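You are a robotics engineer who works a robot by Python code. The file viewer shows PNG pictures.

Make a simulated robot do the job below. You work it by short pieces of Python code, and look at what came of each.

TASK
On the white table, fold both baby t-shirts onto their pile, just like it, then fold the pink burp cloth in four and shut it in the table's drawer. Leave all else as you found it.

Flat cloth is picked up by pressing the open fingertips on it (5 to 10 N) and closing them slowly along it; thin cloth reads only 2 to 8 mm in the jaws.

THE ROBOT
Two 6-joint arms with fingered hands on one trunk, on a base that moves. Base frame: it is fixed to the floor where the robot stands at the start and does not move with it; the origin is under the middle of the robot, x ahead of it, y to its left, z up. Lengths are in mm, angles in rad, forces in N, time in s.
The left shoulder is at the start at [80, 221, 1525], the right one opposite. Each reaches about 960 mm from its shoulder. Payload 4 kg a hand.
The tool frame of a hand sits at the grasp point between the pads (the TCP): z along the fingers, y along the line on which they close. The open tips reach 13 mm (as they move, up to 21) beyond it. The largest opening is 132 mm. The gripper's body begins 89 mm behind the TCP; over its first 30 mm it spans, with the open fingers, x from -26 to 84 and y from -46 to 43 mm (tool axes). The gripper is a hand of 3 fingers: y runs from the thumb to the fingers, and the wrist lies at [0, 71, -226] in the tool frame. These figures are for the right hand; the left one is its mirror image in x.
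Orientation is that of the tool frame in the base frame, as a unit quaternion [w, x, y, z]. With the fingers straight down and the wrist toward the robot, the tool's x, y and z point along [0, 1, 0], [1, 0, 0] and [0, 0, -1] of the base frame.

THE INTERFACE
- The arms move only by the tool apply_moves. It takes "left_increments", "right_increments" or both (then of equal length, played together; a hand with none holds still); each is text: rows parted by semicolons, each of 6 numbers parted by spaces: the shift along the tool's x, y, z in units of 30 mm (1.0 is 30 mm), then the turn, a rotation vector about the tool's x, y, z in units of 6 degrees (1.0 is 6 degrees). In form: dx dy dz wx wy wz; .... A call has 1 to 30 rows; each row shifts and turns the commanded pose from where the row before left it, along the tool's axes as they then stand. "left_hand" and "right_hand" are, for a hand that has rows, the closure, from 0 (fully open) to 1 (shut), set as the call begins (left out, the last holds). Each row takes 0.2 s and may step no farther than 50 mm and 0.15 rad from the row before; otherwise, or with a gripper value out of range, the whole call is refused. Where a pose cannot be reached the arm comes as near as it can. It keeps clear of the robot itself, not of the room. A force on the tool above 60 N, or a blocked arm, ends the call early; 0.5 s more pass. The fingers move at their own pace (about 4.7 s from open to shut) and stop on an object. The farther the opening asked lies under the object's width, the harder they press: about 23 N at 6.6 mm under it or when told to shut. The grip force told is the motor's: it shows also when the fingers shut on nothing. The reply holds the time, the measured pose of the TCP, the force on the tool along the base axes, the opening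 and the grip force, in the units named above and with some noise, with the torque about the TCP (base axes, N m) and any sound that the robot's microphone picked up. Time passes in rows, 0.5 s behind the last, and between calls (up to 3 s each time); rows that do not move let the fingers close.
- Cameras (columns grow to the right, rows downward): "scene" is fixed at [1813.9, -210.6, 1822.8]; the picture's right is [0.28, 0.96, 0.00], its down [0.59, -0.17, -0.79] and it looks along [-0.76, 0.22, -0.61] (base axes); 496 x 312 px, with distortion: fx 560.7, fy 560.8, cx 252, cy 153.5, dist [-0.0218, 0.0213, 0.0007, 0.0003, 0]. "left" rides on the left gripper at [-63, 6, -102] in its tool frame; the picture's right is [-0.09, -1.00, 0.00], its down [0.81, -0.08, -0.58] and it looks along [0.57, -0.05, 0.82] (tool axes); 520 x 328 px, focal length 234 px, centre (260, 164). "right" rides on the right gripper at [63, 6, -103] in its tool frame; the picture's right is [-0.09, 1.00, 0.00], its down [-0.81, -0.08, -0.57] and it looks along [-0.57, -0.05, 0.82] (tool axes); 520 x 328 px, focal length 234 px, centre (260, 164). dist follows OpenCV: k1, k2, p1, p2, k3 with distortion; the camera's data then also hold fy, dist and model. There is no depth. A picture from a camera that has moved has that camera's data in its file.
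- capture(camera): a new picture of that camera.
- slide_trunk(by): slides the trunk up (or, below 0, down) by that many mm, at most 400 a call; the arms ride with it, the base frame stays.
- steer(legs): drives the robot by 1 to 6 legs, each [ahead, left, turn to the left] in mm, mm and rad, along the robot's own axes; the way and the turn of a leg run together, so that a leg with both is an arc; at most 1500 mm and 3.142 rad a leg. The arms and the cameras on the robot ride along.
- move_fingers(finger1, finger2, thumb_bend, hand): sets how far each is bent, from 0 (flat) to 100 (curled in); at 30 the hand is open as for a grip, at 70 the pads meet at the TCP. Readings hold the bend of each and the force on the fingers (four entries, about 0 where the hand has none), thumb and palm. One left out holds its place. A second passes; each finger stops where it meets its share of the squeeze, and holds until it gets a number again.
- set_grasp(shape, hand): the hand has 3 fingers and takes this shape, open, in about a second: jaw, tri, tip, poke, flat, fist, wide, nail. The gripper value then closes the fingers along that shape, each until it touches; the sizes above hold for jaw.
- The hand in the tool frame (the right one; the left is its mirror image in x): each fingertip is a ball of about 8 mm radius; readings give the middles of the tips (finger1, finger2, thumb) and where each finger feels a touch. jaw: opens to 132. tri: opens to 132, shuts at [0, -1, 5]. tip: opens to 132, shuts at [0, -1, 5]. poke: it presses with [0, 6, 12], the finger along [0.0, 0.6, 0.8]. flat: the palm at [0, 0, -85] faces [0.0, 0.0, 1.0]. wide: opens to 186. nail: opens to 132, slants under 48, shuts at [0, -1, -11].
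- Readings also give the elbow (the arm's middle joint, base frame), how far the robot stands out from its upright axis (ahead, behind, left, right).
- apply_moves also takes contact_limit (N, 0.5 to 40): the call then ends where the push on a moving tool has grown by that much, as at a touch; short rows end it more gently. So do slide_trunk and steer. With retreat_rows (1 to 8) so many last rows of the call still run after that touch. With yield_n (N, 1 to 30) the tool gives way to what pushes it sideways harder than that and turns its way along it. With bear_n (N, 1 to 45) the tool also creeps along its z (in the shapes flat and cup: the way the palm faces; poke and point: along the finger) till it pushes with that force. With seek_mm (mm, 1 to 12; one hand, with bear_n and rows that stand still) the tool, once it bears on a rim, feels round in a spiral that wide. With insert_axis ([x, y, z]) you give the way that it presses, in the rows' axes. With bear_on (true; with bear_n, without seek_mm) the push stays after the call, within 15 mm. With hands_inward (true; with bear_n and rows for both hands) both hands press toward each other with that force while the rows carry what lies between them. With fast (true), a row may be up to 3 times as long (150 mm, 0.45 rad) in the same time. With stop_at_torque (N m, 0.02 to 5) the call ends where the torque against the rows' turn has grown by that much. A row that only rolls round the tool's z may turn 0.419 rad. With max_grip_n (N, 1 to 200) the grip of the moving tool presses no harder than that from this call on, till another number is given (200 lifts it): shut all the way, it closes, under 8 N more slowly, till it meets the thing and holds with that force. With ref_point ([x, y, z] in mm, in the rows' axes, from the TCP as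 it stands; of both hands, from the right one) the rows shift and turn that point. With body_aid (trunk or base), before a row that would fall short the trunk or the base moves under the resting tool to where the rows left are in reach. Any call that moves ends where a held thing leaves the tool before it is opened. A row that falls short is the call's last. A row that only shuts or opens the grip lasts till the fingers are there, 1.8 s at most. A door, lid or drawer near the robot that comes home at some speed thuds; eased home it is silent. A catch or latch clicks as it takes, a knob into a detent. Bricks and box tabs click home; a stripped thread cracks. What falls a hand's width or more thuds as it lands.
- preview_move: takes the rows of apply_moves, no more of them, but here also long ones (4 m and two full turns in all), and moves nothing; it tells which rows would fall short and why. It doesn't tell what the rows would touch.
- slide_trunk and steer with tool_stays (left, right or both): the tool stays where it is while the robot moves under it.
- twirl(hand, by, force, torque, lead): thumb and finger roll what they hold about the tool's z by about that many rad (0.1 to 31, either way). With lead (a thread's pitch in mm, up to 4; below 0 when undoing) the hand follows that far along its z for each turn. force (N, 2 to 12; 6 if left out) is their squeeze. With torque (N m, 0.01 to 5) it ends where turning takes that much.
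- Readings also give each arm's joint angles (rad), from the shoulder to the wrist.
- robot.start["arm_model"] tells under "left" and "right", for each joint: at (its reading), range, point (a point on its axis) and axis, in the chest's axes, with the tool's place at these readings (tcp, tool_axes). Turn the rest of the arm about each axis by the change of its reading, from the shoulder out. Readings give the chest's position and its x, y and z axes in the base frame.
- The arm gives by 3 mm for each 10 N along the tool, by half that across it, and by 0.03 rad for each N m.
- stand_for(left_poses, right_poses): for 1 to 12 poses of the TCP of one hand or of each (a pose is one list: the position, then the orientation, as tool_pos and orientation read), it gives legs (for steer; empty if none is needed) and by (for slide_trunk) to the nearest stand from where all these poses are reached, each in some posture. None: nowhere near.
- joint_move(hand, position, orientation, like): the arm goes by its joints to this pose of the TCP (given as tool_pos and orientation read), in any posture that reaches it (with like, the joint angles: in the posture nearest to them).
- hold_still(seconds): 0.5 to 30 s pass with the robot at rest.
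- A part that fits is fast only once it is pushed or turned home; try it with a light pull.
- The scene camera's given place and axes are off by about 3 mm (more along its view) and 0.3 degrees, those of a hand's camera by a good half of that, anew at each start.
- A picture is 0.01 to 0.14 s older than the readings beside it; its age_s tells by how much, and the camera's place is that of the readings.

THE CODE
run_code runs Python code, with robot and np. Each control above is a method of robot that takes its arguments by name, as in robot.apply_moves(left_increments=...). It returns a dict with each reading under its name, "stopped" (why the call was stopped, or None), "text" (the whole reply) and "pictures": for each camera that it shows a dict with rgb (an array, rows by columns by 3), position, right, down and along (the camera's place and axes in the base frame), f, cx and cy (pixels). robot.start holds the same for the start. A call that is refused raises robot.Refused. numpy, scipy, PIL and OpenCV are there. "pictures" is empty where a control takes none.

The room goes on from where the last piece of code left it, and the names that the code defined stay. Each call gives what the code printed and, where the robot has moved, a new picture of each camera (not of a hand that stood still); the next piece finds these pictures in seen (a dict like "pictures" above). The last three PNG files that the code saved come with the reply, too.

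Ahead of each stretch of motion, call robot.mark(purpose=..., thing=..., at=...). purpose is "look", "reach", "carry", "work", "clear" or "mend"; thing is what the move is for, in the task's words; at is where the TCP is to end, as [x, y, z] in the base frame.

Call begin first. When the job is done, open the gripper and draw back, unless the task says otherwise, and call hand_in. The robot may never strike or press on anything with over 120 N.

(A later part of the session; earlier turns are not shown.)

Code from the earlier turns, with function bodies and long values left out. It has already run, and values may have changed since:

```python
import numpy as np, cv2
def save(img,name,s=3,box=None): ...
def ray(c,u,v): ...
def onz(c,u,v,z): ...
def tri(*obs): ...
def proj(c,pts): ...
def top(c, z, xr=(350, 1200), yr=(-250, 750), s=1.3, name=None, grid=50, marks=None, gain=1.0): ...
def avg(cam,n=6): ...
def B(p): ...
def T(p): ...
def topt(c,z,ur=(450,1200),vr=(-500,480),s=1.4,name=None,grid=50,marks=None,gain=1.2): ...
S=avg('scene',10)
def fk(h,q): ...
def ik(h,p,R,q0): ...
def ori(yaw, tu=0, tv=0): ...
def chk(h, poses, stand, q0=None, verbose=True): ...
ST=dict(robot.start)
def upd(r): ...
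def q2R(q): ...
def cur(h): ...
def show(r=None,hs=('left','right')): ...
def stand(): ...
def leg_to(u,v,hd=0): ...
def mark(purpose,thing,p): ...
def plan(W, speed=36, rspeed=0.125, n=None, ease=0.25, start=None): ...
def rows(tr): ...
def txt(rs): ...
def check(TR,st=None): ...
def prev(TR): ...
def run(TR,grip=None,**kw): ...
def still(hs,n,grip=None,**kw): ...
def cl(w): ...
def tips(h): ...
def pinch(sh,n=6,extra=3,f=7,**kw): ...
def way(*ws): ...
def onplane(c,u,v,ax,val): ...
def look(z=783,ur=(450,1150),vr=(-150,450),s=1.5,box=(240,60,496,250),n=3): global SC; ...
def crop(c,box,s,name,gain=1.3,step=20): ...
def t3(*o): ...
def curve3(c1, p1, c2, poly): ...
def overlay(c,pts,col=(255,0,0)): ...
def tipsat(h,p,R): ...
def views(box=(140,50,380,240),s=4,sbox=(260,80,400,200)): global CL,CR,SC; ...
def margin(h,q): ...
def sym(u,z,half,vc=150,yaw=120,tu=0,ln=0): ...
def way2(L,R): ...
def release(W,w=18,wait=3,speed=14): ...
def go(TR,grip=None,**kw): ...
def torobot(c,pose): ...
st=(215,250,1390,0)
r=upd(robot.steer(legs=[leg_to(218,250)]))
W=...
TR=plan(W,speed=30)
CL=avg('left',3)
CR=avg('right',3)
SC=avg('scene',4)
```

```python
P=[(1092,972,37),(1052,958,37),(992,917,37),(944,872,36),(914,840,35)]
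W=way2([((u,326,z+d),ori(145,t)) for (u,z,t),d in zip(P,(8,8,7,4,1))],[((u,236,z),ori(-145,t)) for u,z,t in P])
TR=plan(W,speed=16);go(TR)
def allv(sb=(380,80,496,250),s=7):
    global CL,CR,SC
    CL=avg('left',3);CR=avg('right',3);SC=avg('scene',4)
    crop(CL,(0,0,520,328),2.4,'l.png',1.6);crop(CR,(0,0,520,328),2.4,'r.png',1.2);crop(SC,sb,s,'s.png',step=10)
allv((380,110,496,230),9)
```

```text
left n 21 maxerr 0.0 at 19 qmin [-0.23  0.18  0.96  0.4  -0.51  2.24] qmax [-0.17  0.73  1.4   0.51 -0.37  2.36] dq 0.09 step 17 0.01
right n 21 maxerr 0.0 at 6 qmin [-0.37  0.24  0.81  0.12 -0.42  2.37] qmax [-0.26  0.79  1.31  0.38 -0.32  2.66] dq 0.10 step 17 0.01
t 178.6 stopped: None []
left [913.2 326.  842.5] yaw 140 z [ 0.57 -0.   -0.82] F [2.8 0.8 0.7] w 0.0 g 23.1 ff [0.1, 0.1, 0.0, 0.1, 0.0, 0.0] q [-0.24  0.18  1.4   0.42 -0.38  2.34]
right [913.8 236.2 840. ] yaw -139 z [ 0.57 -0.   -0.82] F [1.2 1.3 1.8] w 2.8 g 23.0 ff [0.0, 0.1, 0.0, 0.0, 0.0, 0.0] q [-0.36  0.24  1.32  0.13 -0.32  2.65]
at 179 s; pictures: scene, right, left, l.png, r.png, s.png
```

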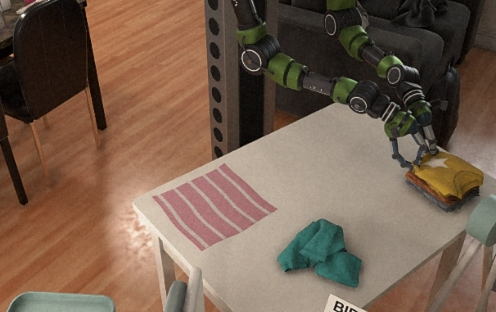

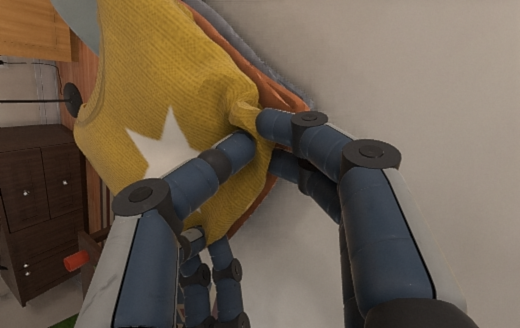

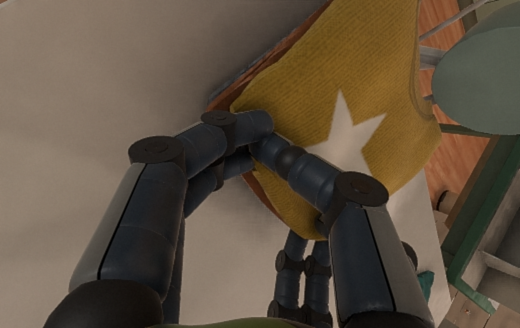

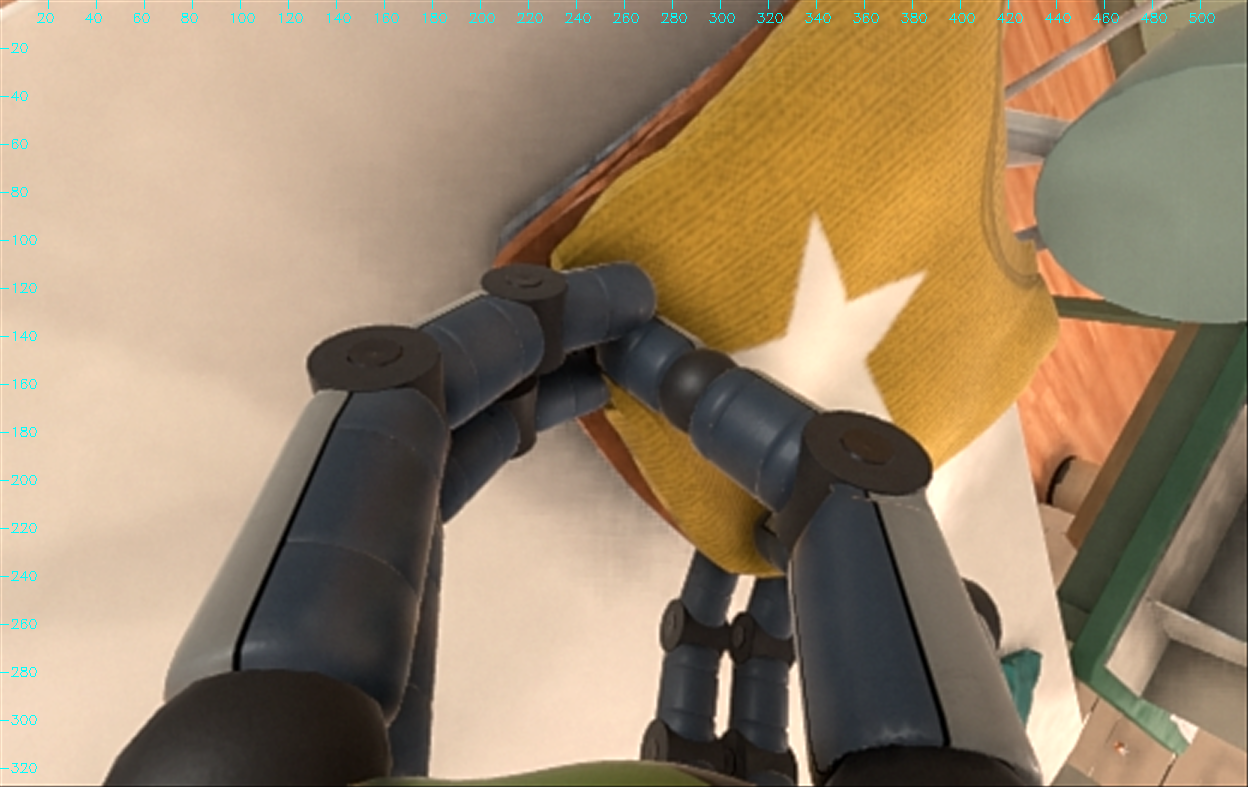

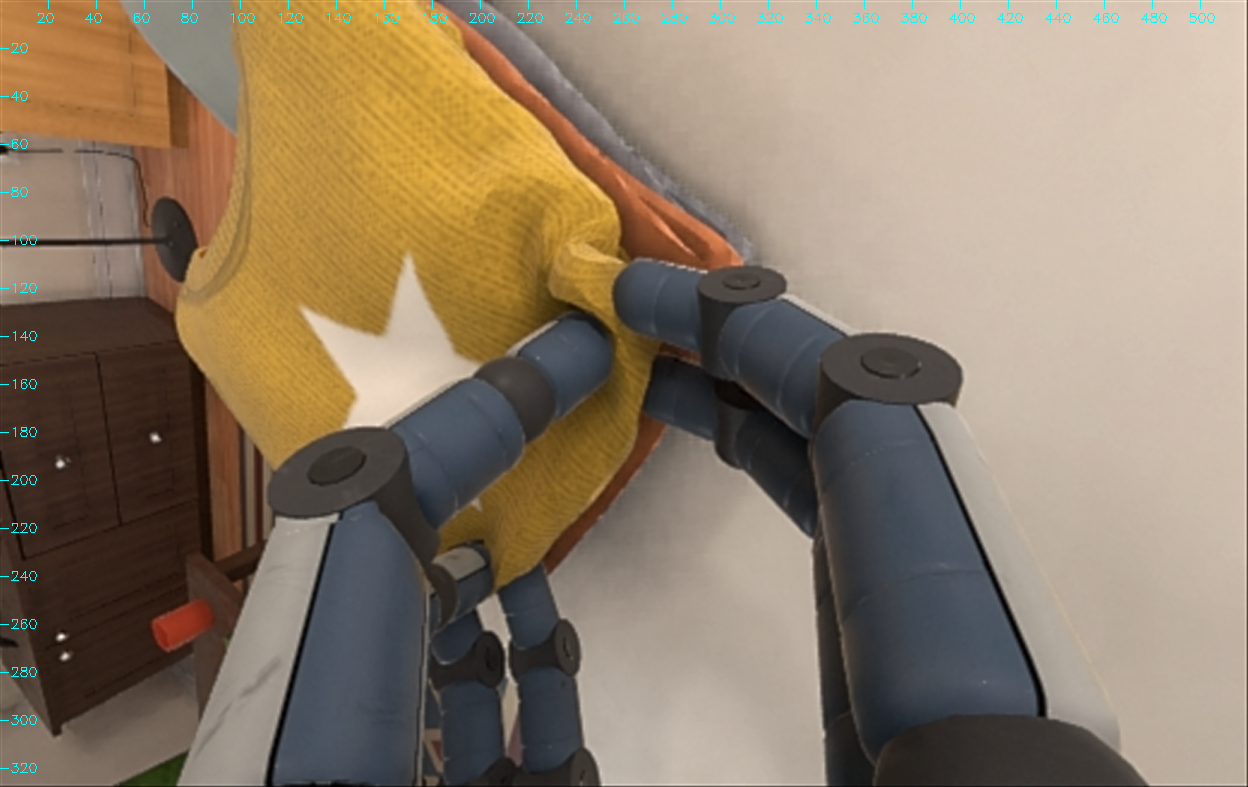

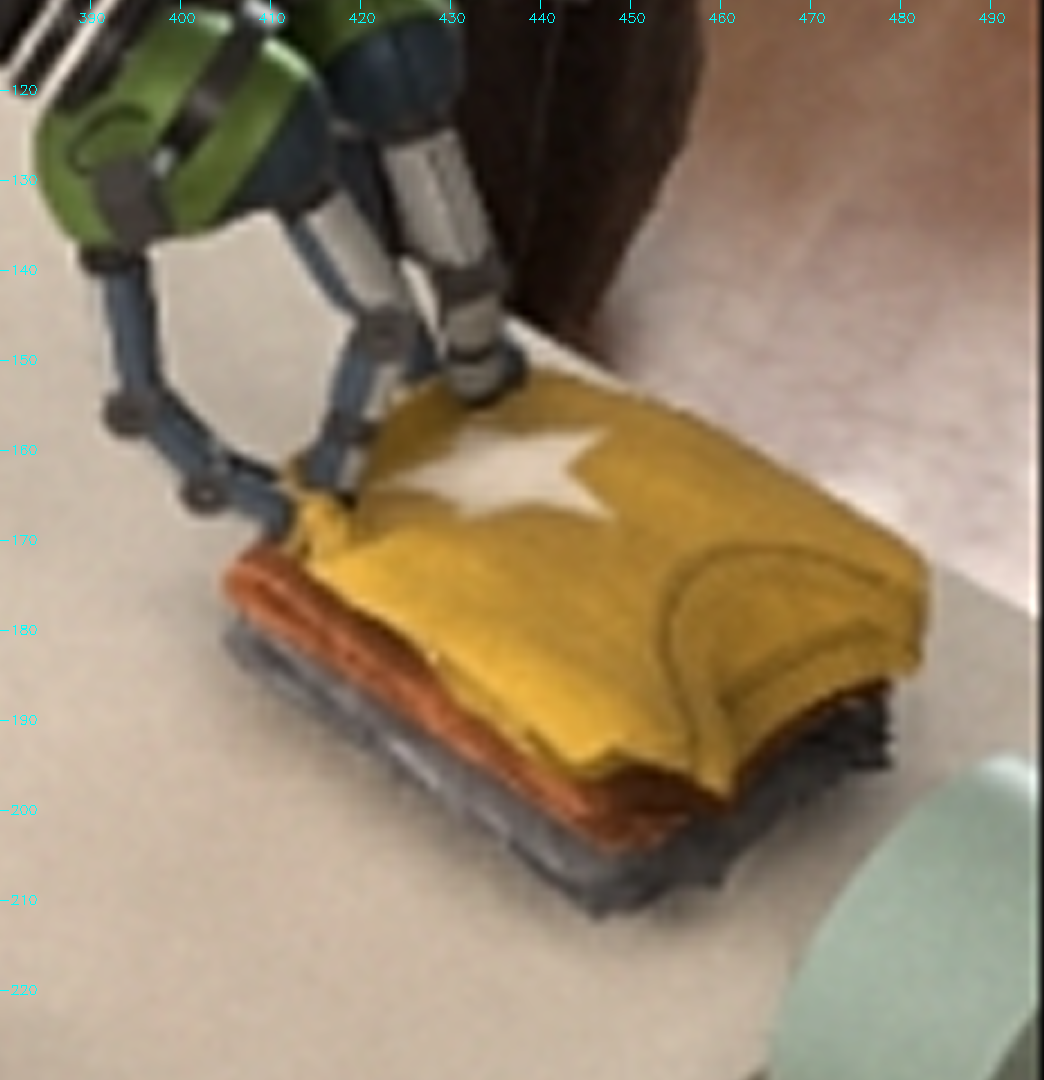

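```python
print('star tips',t3((CL,339,89),(CR,126,127),(SC,448,157.5)),t3((CL,386,113),(CR,170,105),(SC,448,167.5)))
print('L shoulder',t3((CR,74,130),(SC,482,172)),'R shoulder',t3((CL,440,135),(SC,446,196)))
print('R neck',t3((CL,433,115),(SC,460,198)),'L neck',t3((CR,84,104),(SC,482,183)))
print('orange star',[T(onz(S,x,y,814)).round() for x,y in ((443,164),(443,176))],'neck',[T(onz(S,x,y,814)).round() for x,y in ((461,200.5),(478,187),(478,179),(447,201))])
print('orange now near corners',t3((CR,308,106),(SC,405,175)),t3((CL,207,108),(SC,434,154)))
```

```text
star tips (array([983., 304., 849.]), [17.7, 22.0, 16.0]) (array([995., 276., 841.]), [10.6, 18.5, 11.2])
L shoulder (array([1061.,  342.,  846.]), [0.7, 0.7]) R shoulder (array([1061.,  202.,  838.]), [10.3, 10.3])
R neck (array([1079.,  222.,  831.]), [0.1, 0.1]) L neck (array([1078.,  326.,  830.]), [2.2, 2.2])
orange star [array([952., 327., 814.]), array([985., 282., 814.])] neck [array([1078.,  235.,  814.]), array([1074.,  319.,  814.]), array([1054.,  348.,  814.]), array([1055.,  204.,  814.])]
orange now near corners (array([913., 210., 809.]), [1.7, 1.7]) (array([908., 350., 812.]), [3.1, 3.1])
at 179 s; pictures: none, as the robot has not moved
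```

```python
mark('clear','yellow baby t-shirt',(850,326,935))
W=way2([((905,328,852),ori(145,35)),((850,330,935),ori(145,30))],[((905,234,850),ori(-145,35)),((850,215,935),ori(-145,30))])
release(W,w=26,wait=4,speed=18)
allv((380,110,496,230),9)
```

```text
left n 12 maxerr 0.0 at 11 qmin [-0.25  0.07  1.4   0.21 -0.78  2.33] qmax [-0.23  0.18  1.85  0.43 -0.38  2.61] dq 0.07 step 18 0.02
right n 12 maxerr 0.0 at 0 qmin [-0.37  0.11  1.31  0.07 -0.76  2.66] qmax [-0.36  0.24  1.81  0.12 -0.32  2.75] dq 0.08 step 18 0.02
t 182.4 stopped: None []
left [849.4 329.6 934.8] yaw 141 z [ 0.5   0.   -0.87] F [1.7 1.1 0.3] w 26.2 g 0.1 ff [0.1, 0.0, 0.0, 0.0, 0.0, 0.1] q [-0.26  0.08  1.85  0.19 -0.78  2.62]
right [848.8 215.3 934.9] yaw -141 z [ 0.5  -0.   -0.86] F [0.5 0.7 0. ] w 27.6 g 0.0 ff [0.0, 0.0, 0.0, 0.0, 0.0, 0.0] q [-0.36  0.1   1.81  0.08 -0.76  2.74]
at 182 s; pictures: scene, right, left, l.png, r.png, s.png
```

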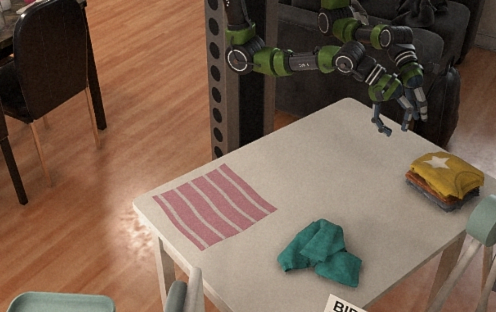

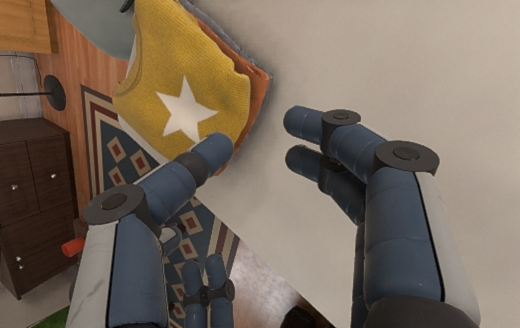

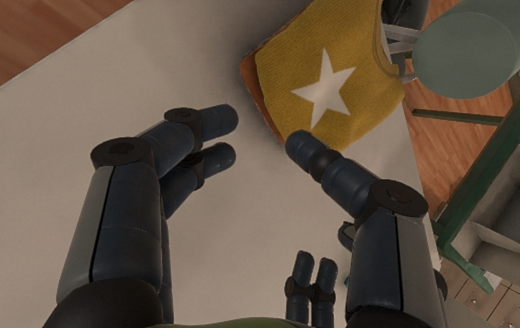

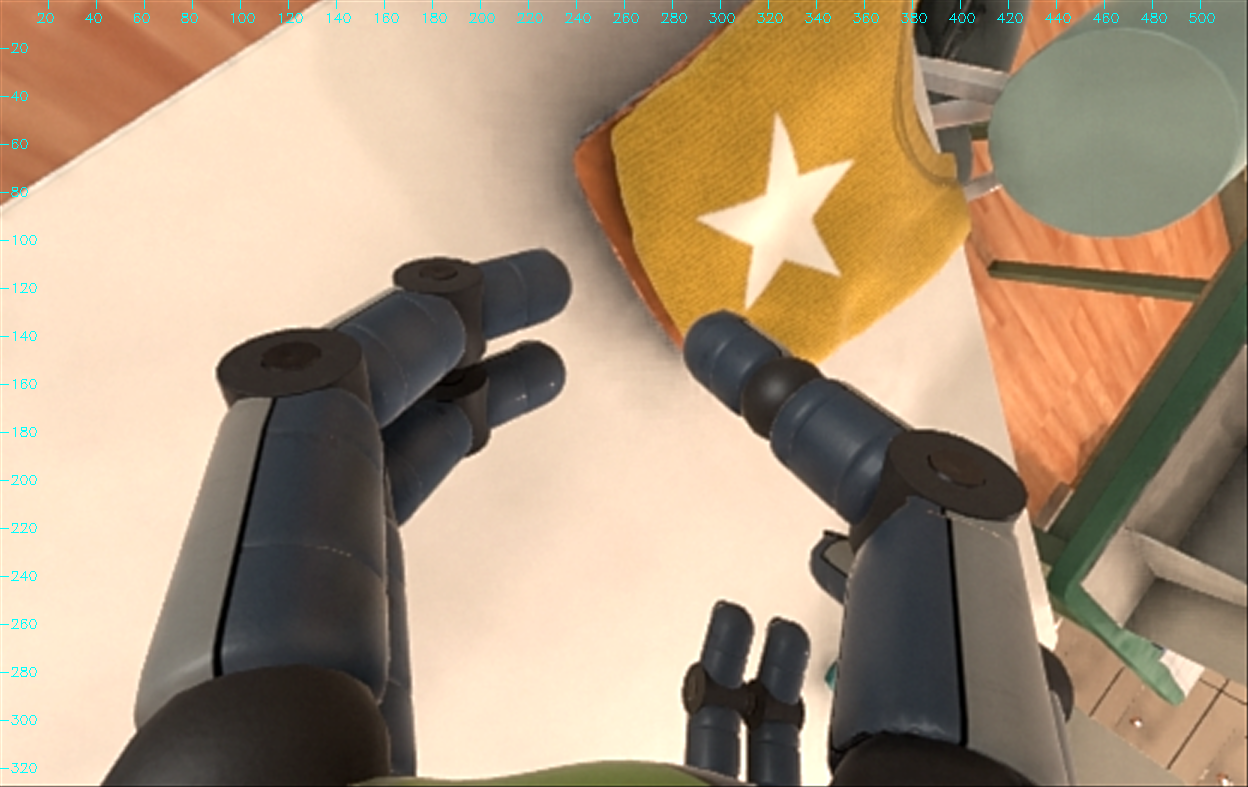

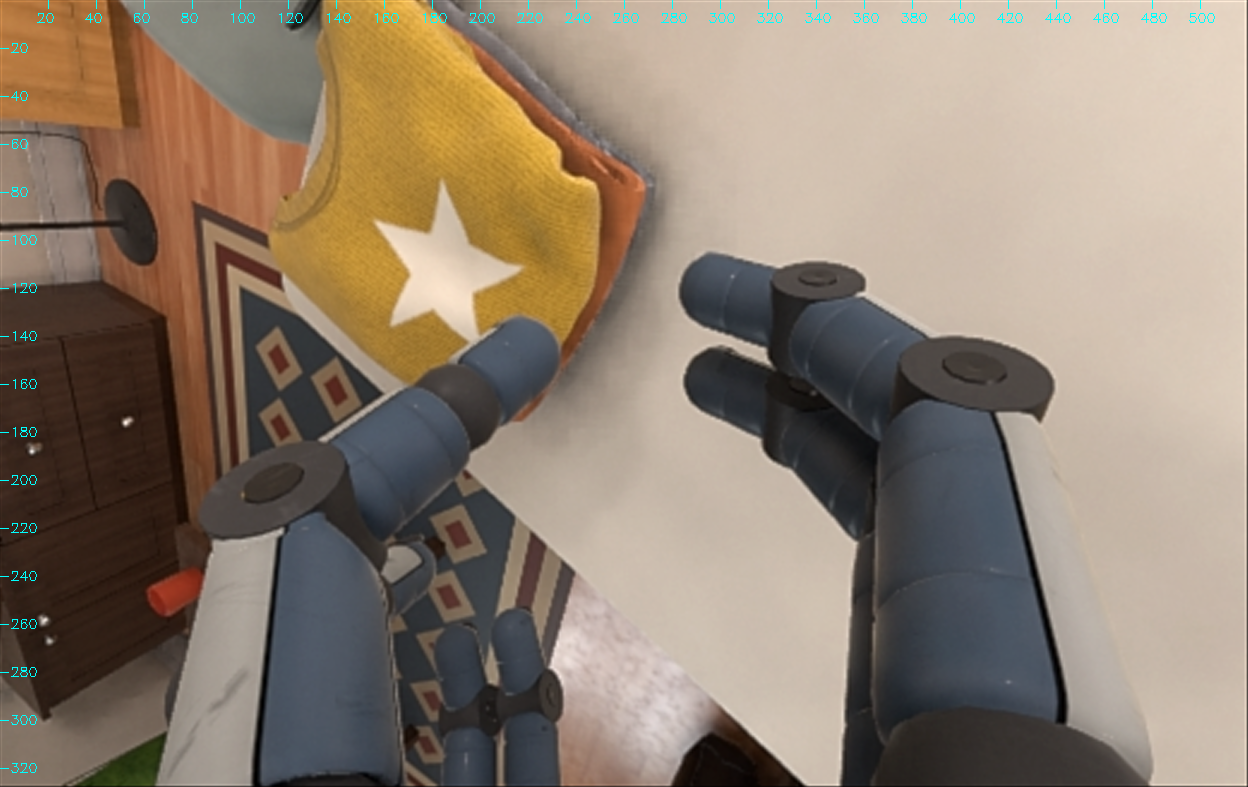

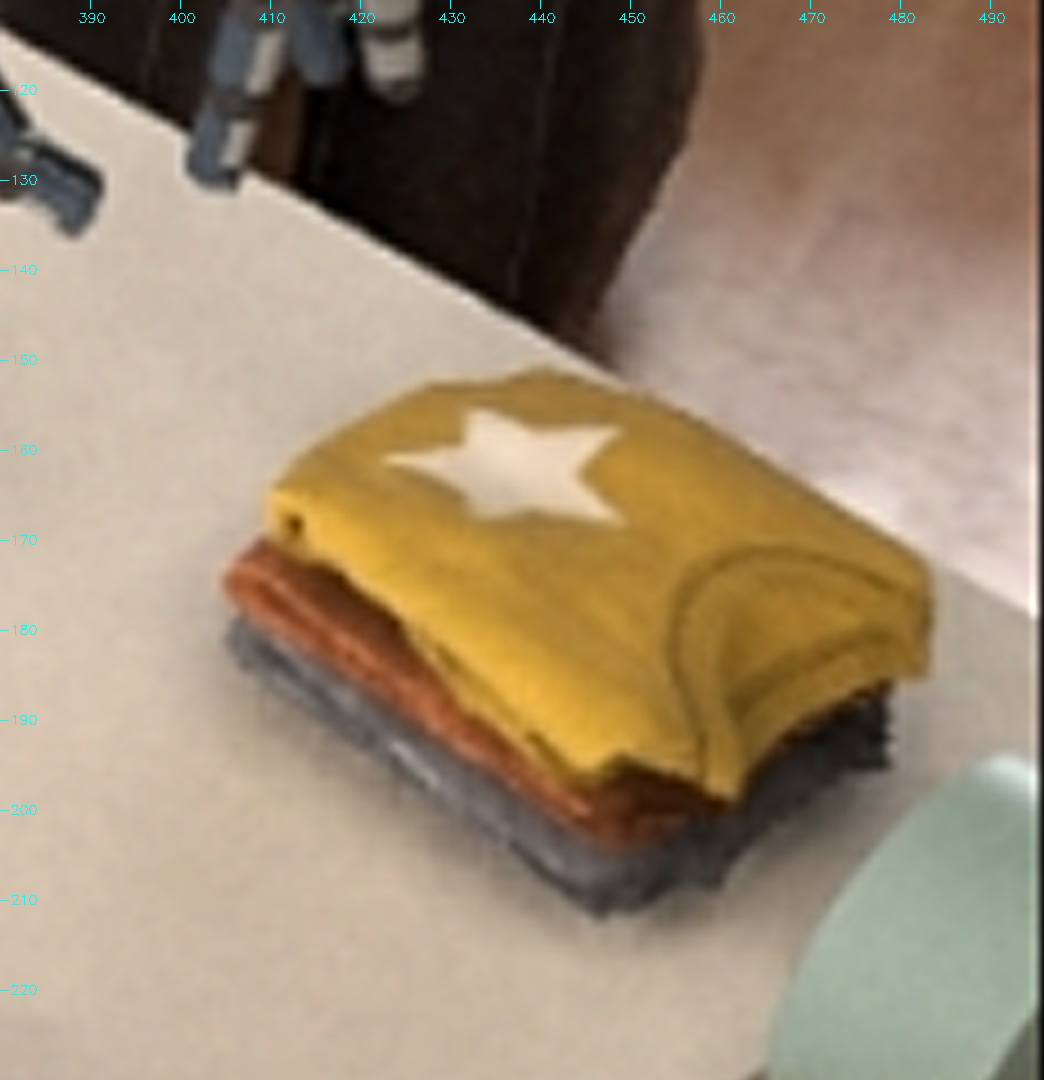

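```python
for a in (((323,47),(162,136),(449,157.5)),((355,66),(155,91),(449.5,168)),((350,115),(184,74),(433,167.5)),((311,128),(217,112),(423,161))):
    print(t3((CL,*a[0]),(CR,*a[1]),(SC,*a[2])))
print('corner R',t3((CR,248,78),(SC,410,165)),'corner L',t3((CL,256,52),(SC,440,151)))
SC=avg('scene',24)
crop(SC,(268,208,372,296),12,'s.png',1.5,step=10)
topt(SC,795,(820,1140),(-330,-10),3.4,'top.png',gain=1.5)
```

```text
(array([970., 324., 852.]), [1.8, 1.7, 3.3])
(array([999., 286., 850.]), [2.4, 1.7, 3.1])
(array([970., 248., 853.]), [1.6, 0.9, 2.1])
(array([928., 262., 843.]), [1.5, 0.5, 1.8])
corner R (array([916., 216., 843.]), [0.3, 0.3]) corner L (array([920., 352., 830.]), [0.6, 0.6])
at 182 s; pictures: s.png, top.png
```

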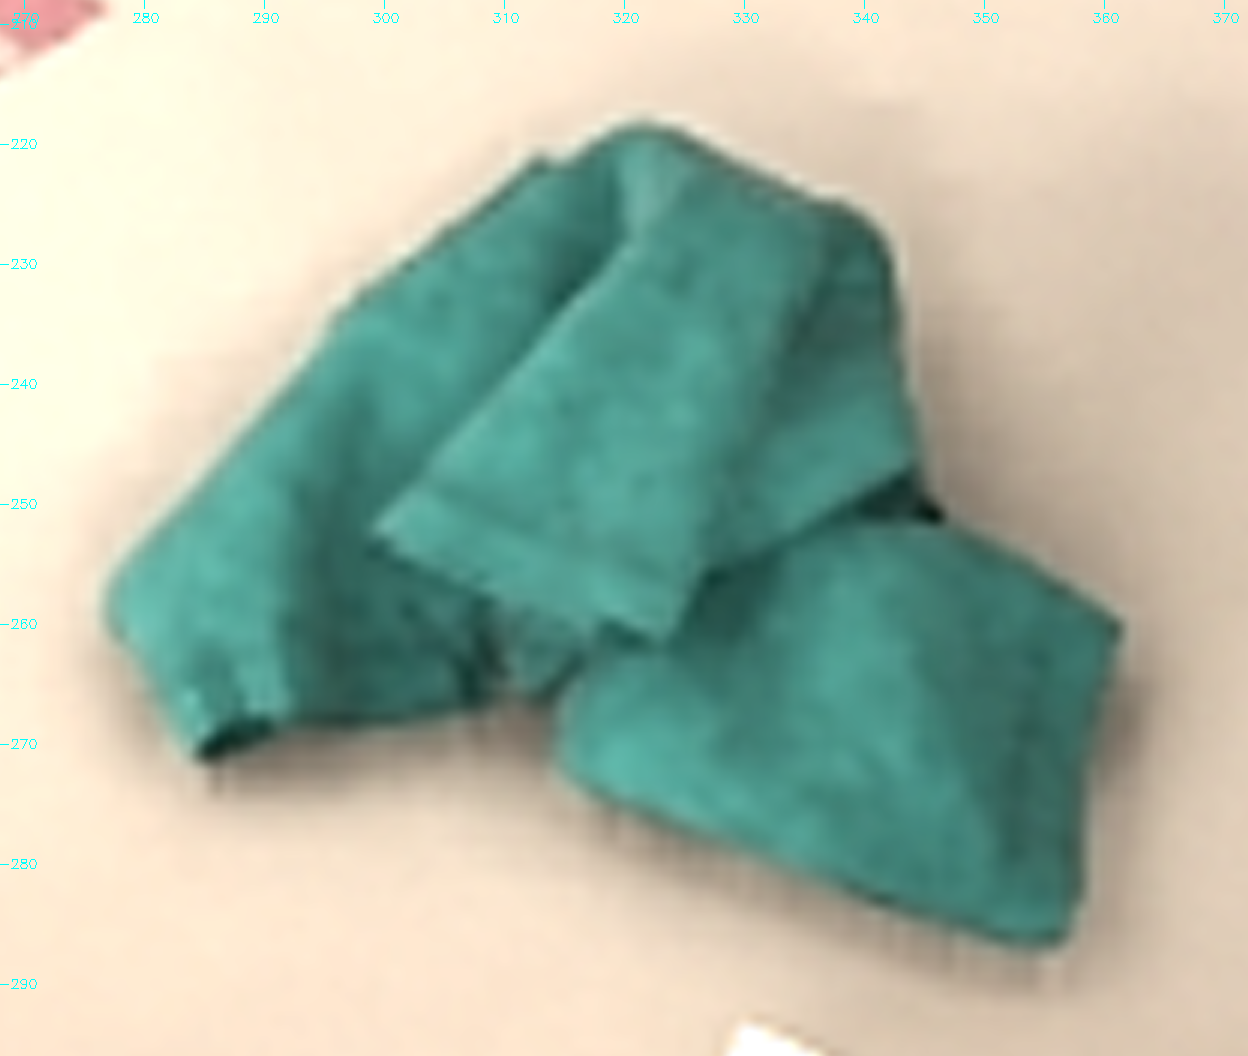

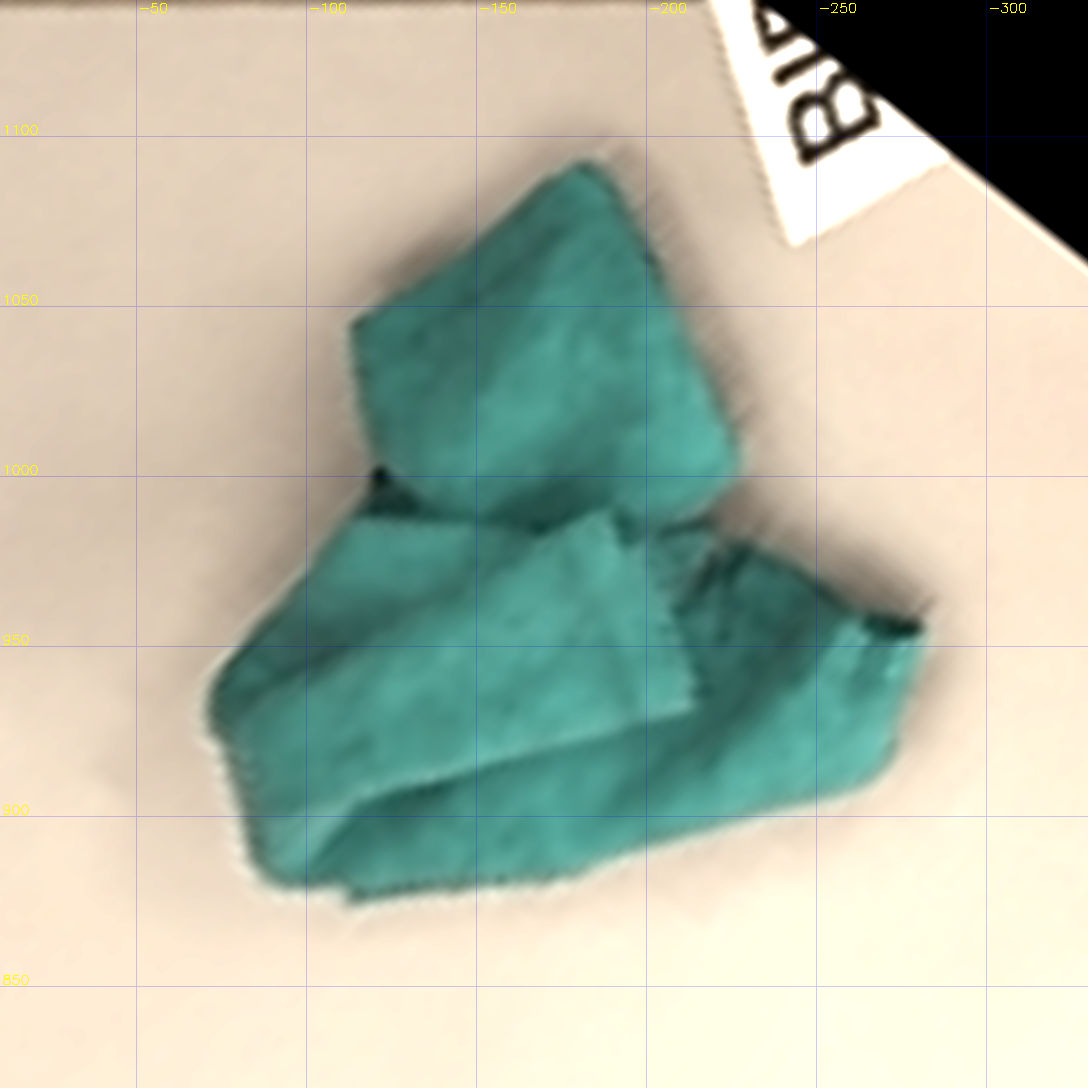

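```python
mark('reach','teal baby t-shirt',(850,-185,935))
r=upd(robot.steer(legs=[leg_to(218,-150)]));show(r);print(stand())
CL=avg('left',6);CR=avg('right',6);SC=avg('scene',4)
crop(CL,(200,0,520,240),4,'l.png',2.2);crop(CR,(60,0,380,240),4,'r.png',1.7)
```

```text
t 185.0 stopped: None []
left [851.7 -65.  934.4] yaw 142 z [ 0.5   0.01 -0.87] F [2.2 1.2 0.2] w 26.2 g 0.0 ff [0.0, 0.0, 0.0, 0.0, 0.1, 0.0] q [-0.26  0.08  1.85  0.19 -0.78  2.62]
right [ 852.6 -179.2  935. ] yaw -140 z [ 0.5   0.   -0.86] F [0.4 0.6 0.2] w 27.6 g 0.0 ff [0.1, 0.0, 0.1, 0.0, 0.1, 0.0] q [-0.36  0.1   1.81  0.08 -0.76  2.74]
(np.float64(224.98153072767573), np.float64(-152.72197232694418), 1390.2, np.float64(0.7047907027983423))
at 185 s; pictures: scene, right, left, l.png, r.png
```

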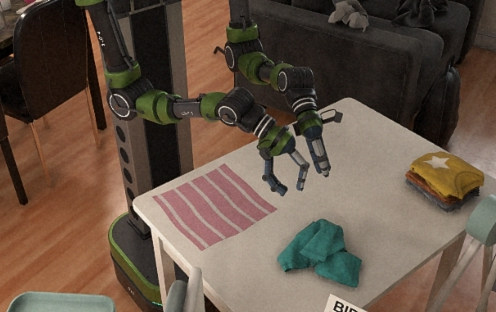

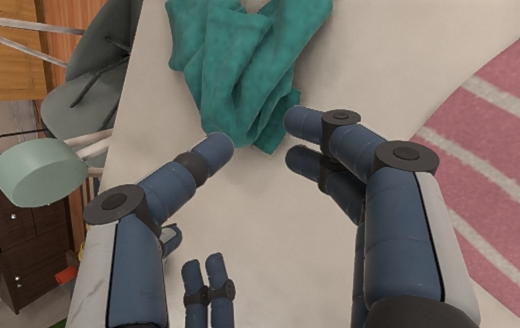

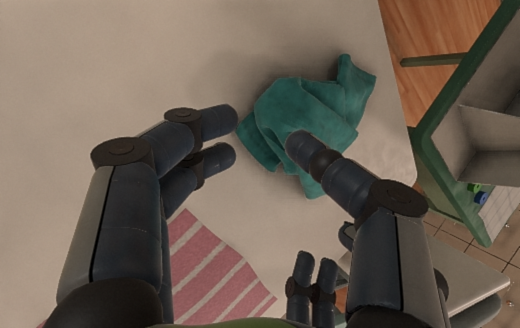

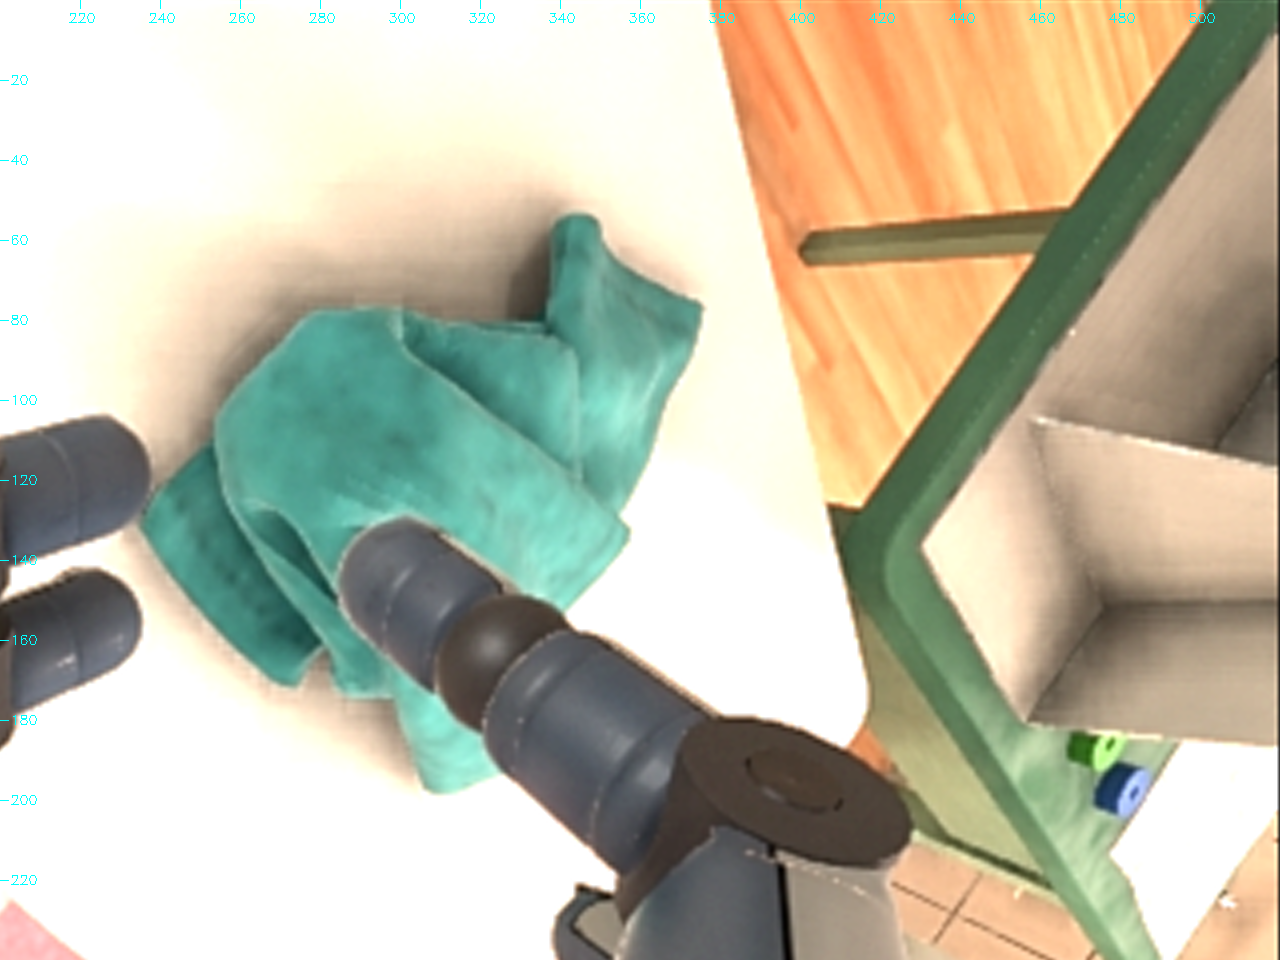

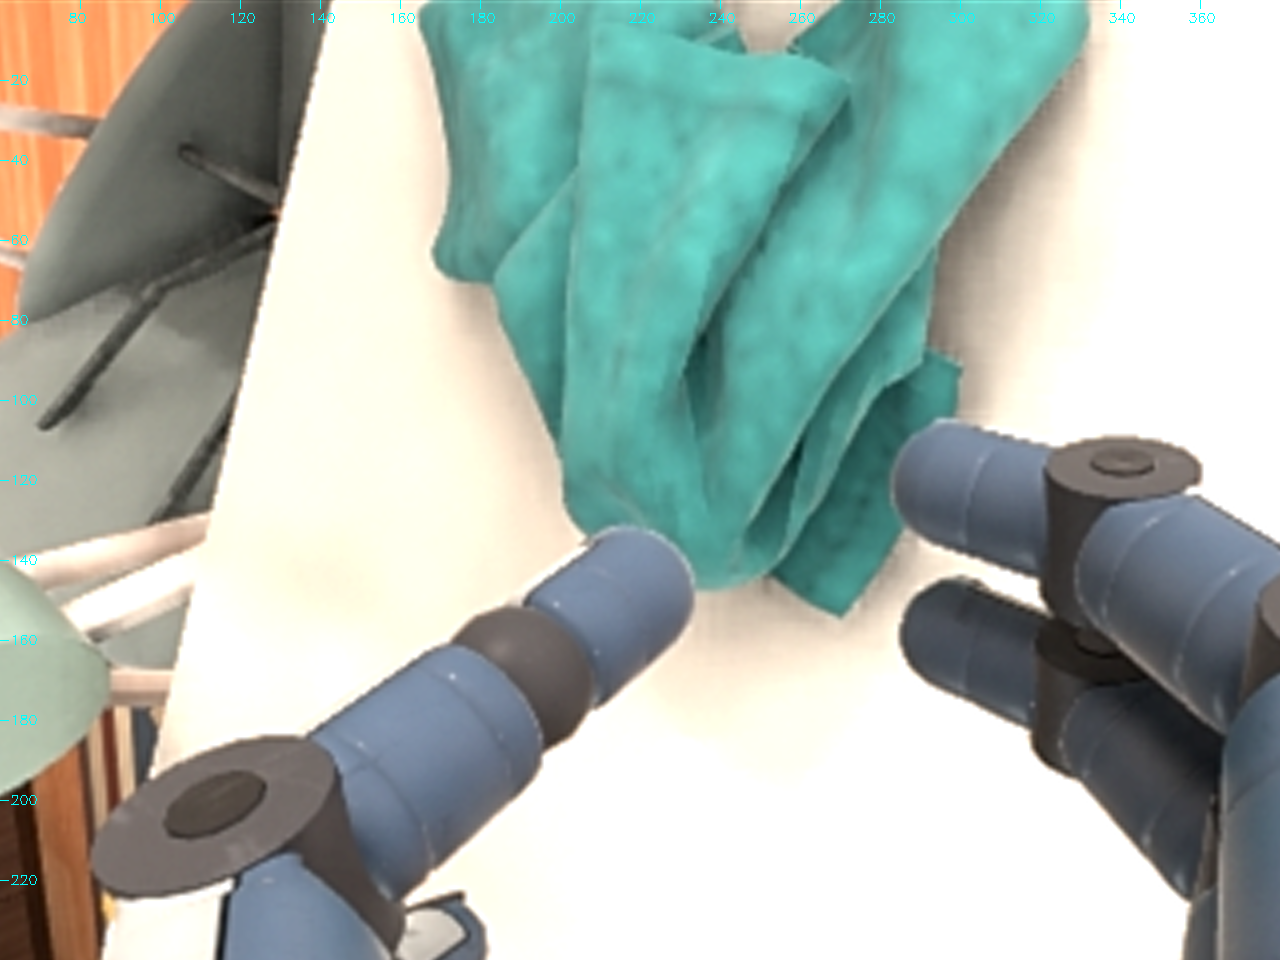

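```python
def enh(c,box,s,name,lo=None,hi=None,step=20,sh=1.0):
    im=c['rgb'].astype(float);x0,y0,x1,y1=box
    g=im[...,1]*.6+im[...,2]*.4
    m=(im[...,1]>im[...,0]*1.25);mm=np.zeros_like(m);mm[y0:y1,x0:x1]=True
    lo=lo if lo is not None else np.percentile(g[m&mm],1);hi=hi or np.percentile(g[m&mm],99.5)
    g=g+sh*(g-cv2.GaussianBlur(g,(0,0),2.0))
    o=np.clip((g-lo)/(hi-lo),0,1)*255
    o=np.stack([o*.8,o,o],-1);o[~m]=im[~m]*.8
    crop({'rgb':o},box,s,name,1.0,step)
CL=avg('left',16);CR=avg('right',16);SC=avg('scene',24)
enh(CL,(230,45,385,205),7,'l.png');enh(CR,(160,0,340,160),7,'r.png');enh(SC,(268,208,372,296),11,'s.png',step=10)
print('top cuff',t3((CL,356,133),(CR,209,5),(SC,323,261.5)),t3((CR,272,21),(SC,299,252)))
print('under cuff',t3((CL,236,131),(CR,269,153)),t3((CL,273,171),(CR,300,92)))
print('far',t3((CL,345,54),(CR,169,64),(SC,361,260)),t3((CL,375,77),(SC,356,286)))
print('right',t3((CL,308,197),(SC,277,258)),'mid',t3((CL,340,84),(CR,184,70),(SC,344,247)),t3((CL,286,173),(CR,293,62)))
```

```text
top cuff (array([1004., -202.,  815.]), [2.4, 2.2, 1.9]) (array([ 941., -224.,  810.]), [0.7, 0.7])
under cuff (array([ 875., -105.,  784.]), [0.3, 0.3]) (array([ 887., -184.,  779.]), [0.1, 0.1])
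far (array([1046., -113.,  794.]), [3.1, 3.0, 2.0]) (array([1087., -172.,  785.]), [2.9, 2.9])
right (array([ 908., -260.,  783.]), [2.9, 2.9]) mid (array([1004., -130.,  816.]), [3.6, 2.4, 3.1]) (array([ 908., -203.,  777.]), [5.1, 5.1])
at 185 s; pictures: l.png, r.png, s.png
```

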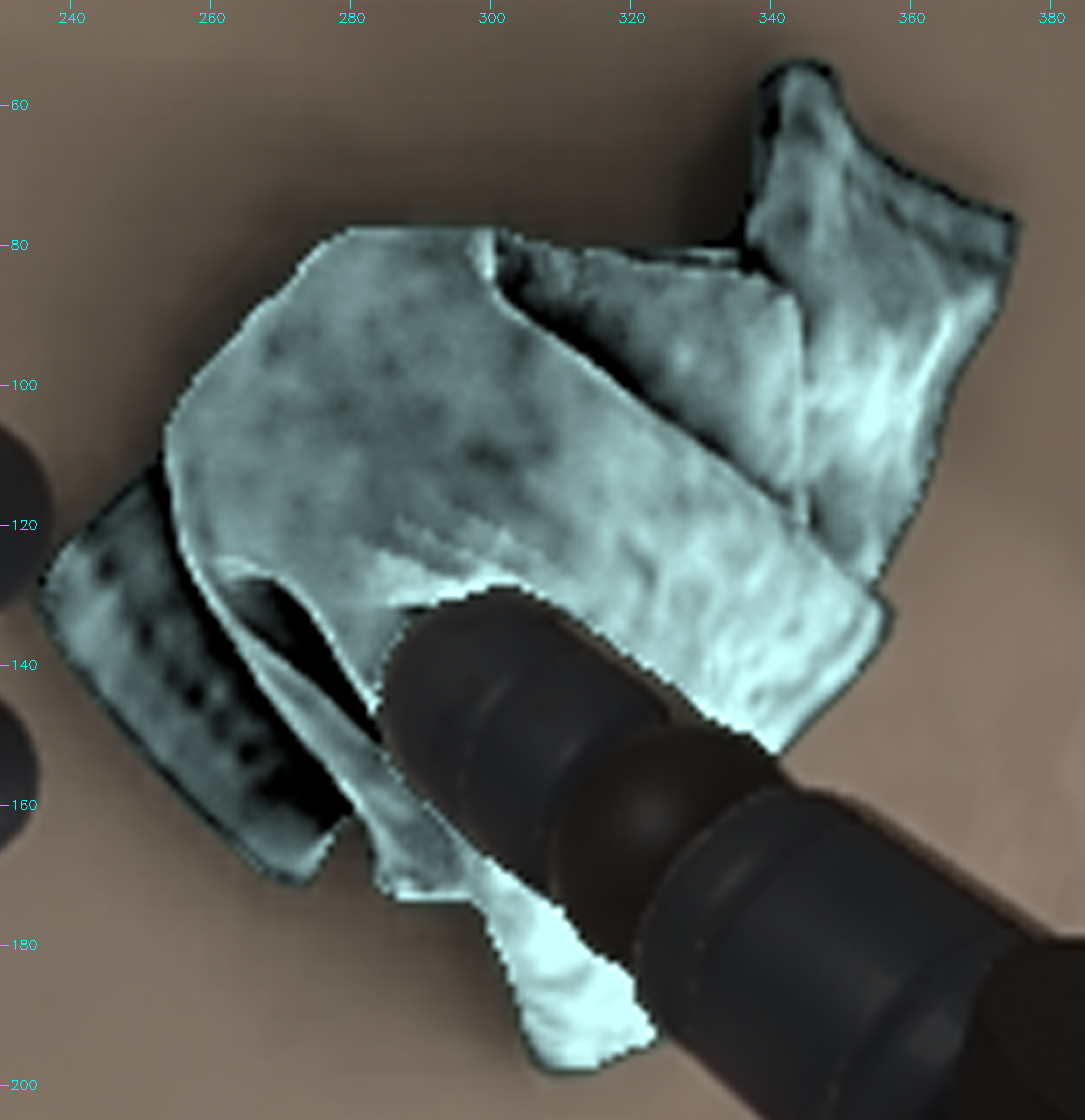

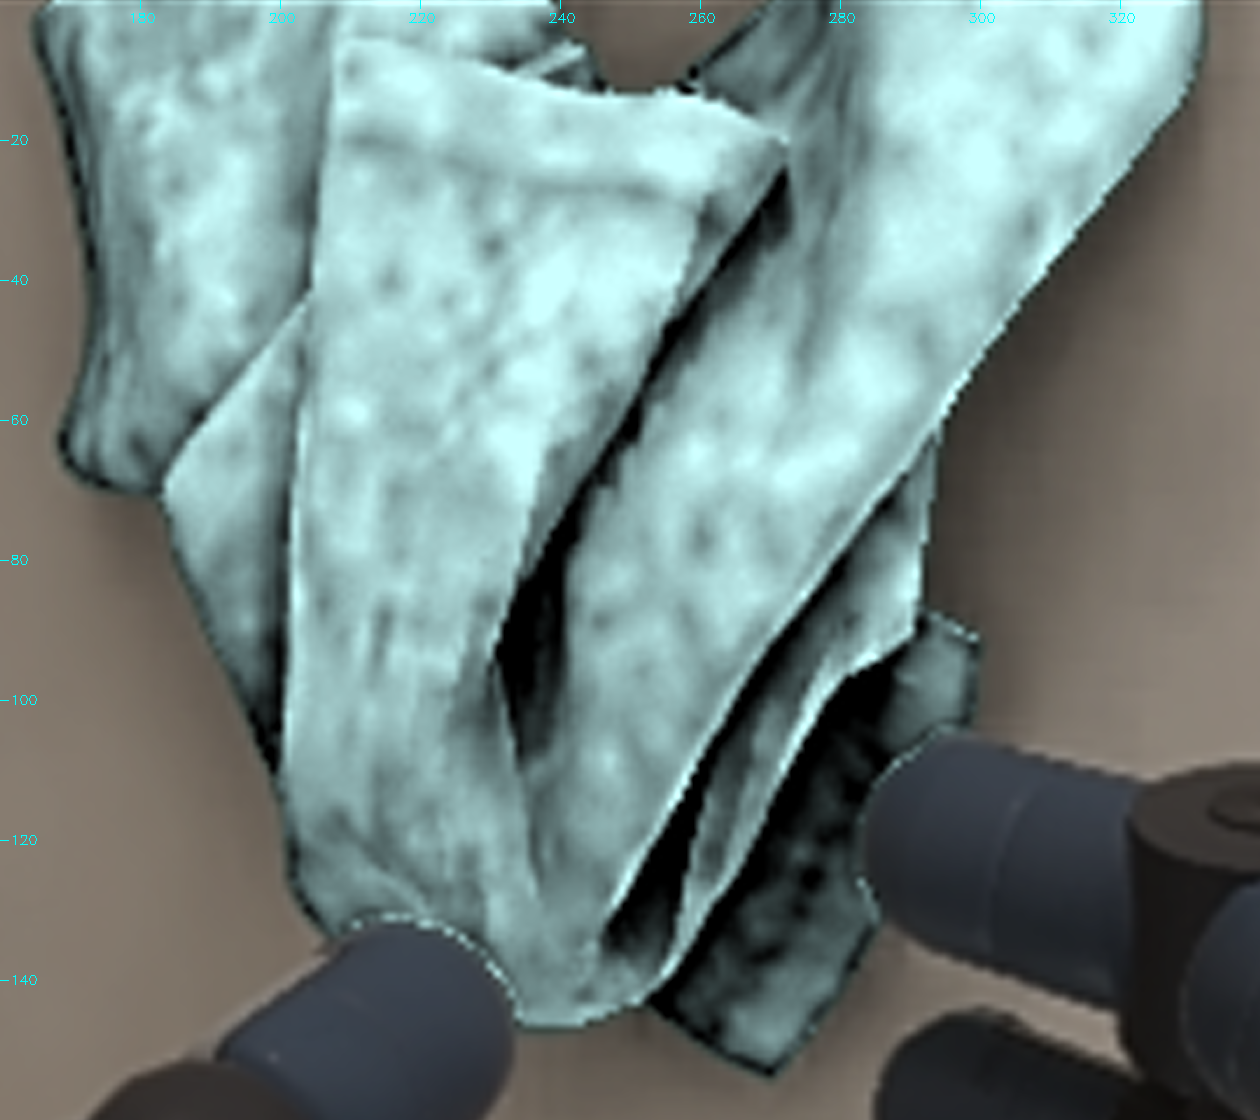

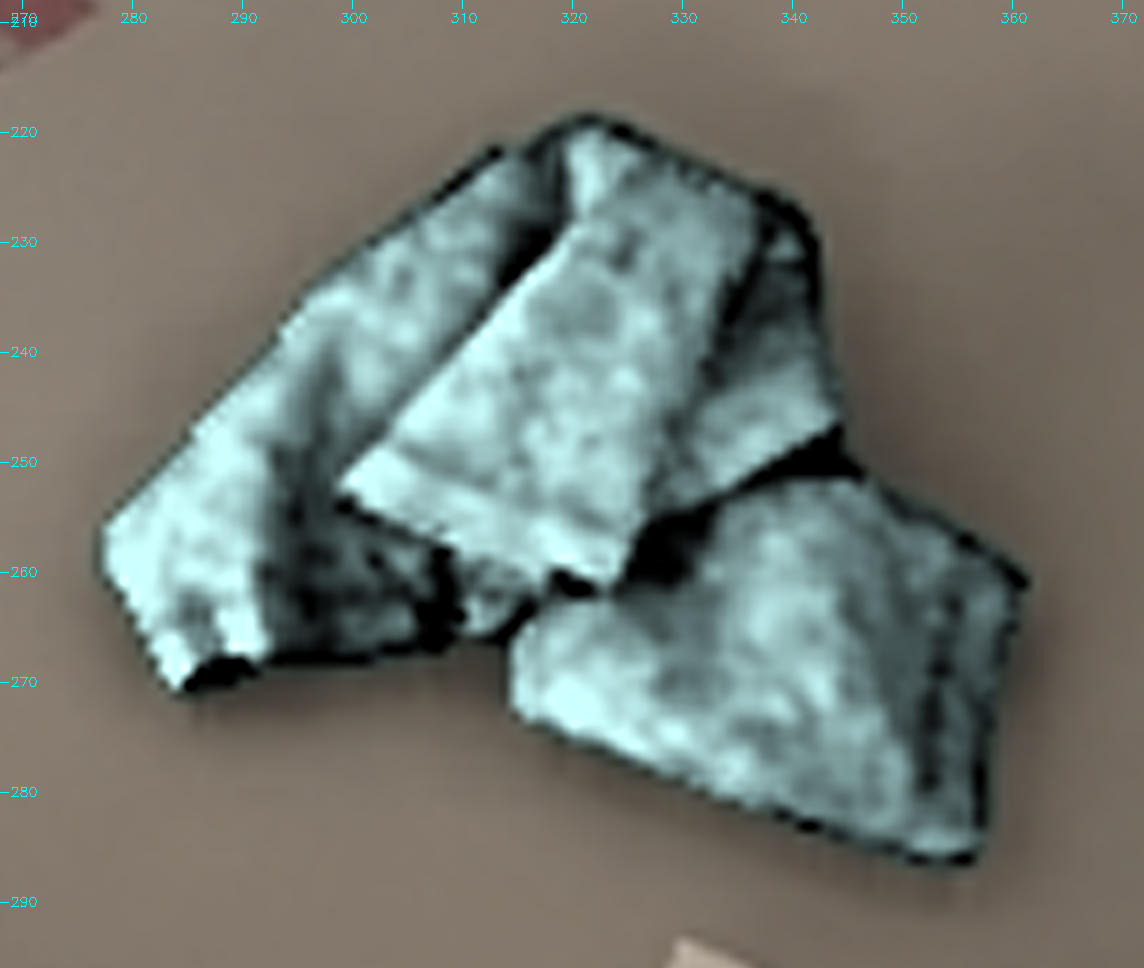

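```python
TP0={'left':CL,'right':CR,'scene':SC}
topt(CL,784,(840,1120),(-300,-40),4,'l.png',grid=20,gain=2.6);topt(CR,784,(840,1120),(-300,-40),4,'r.png',grid=20,gain=1.8);topt(SC,787,(840,1120),(-300,-40),4,'s.png',grid=20,gain=1.6)
for a in (((284,171),(291,90)),((281,160),(278,97)),((262,125),(256,138))): print(t3((CL,*a[0]),(CR,*a[1])))
```

```text
(array([ 894., -183.,  797.]), [1.6, 1.6])
(array([ 901., -169.,  795.]), [0.1, 0.1])
(array([ 899., -114.,  796.]), [3.2, 3.2])
at 185 s; pictures: l.png, r.png, s.png
```

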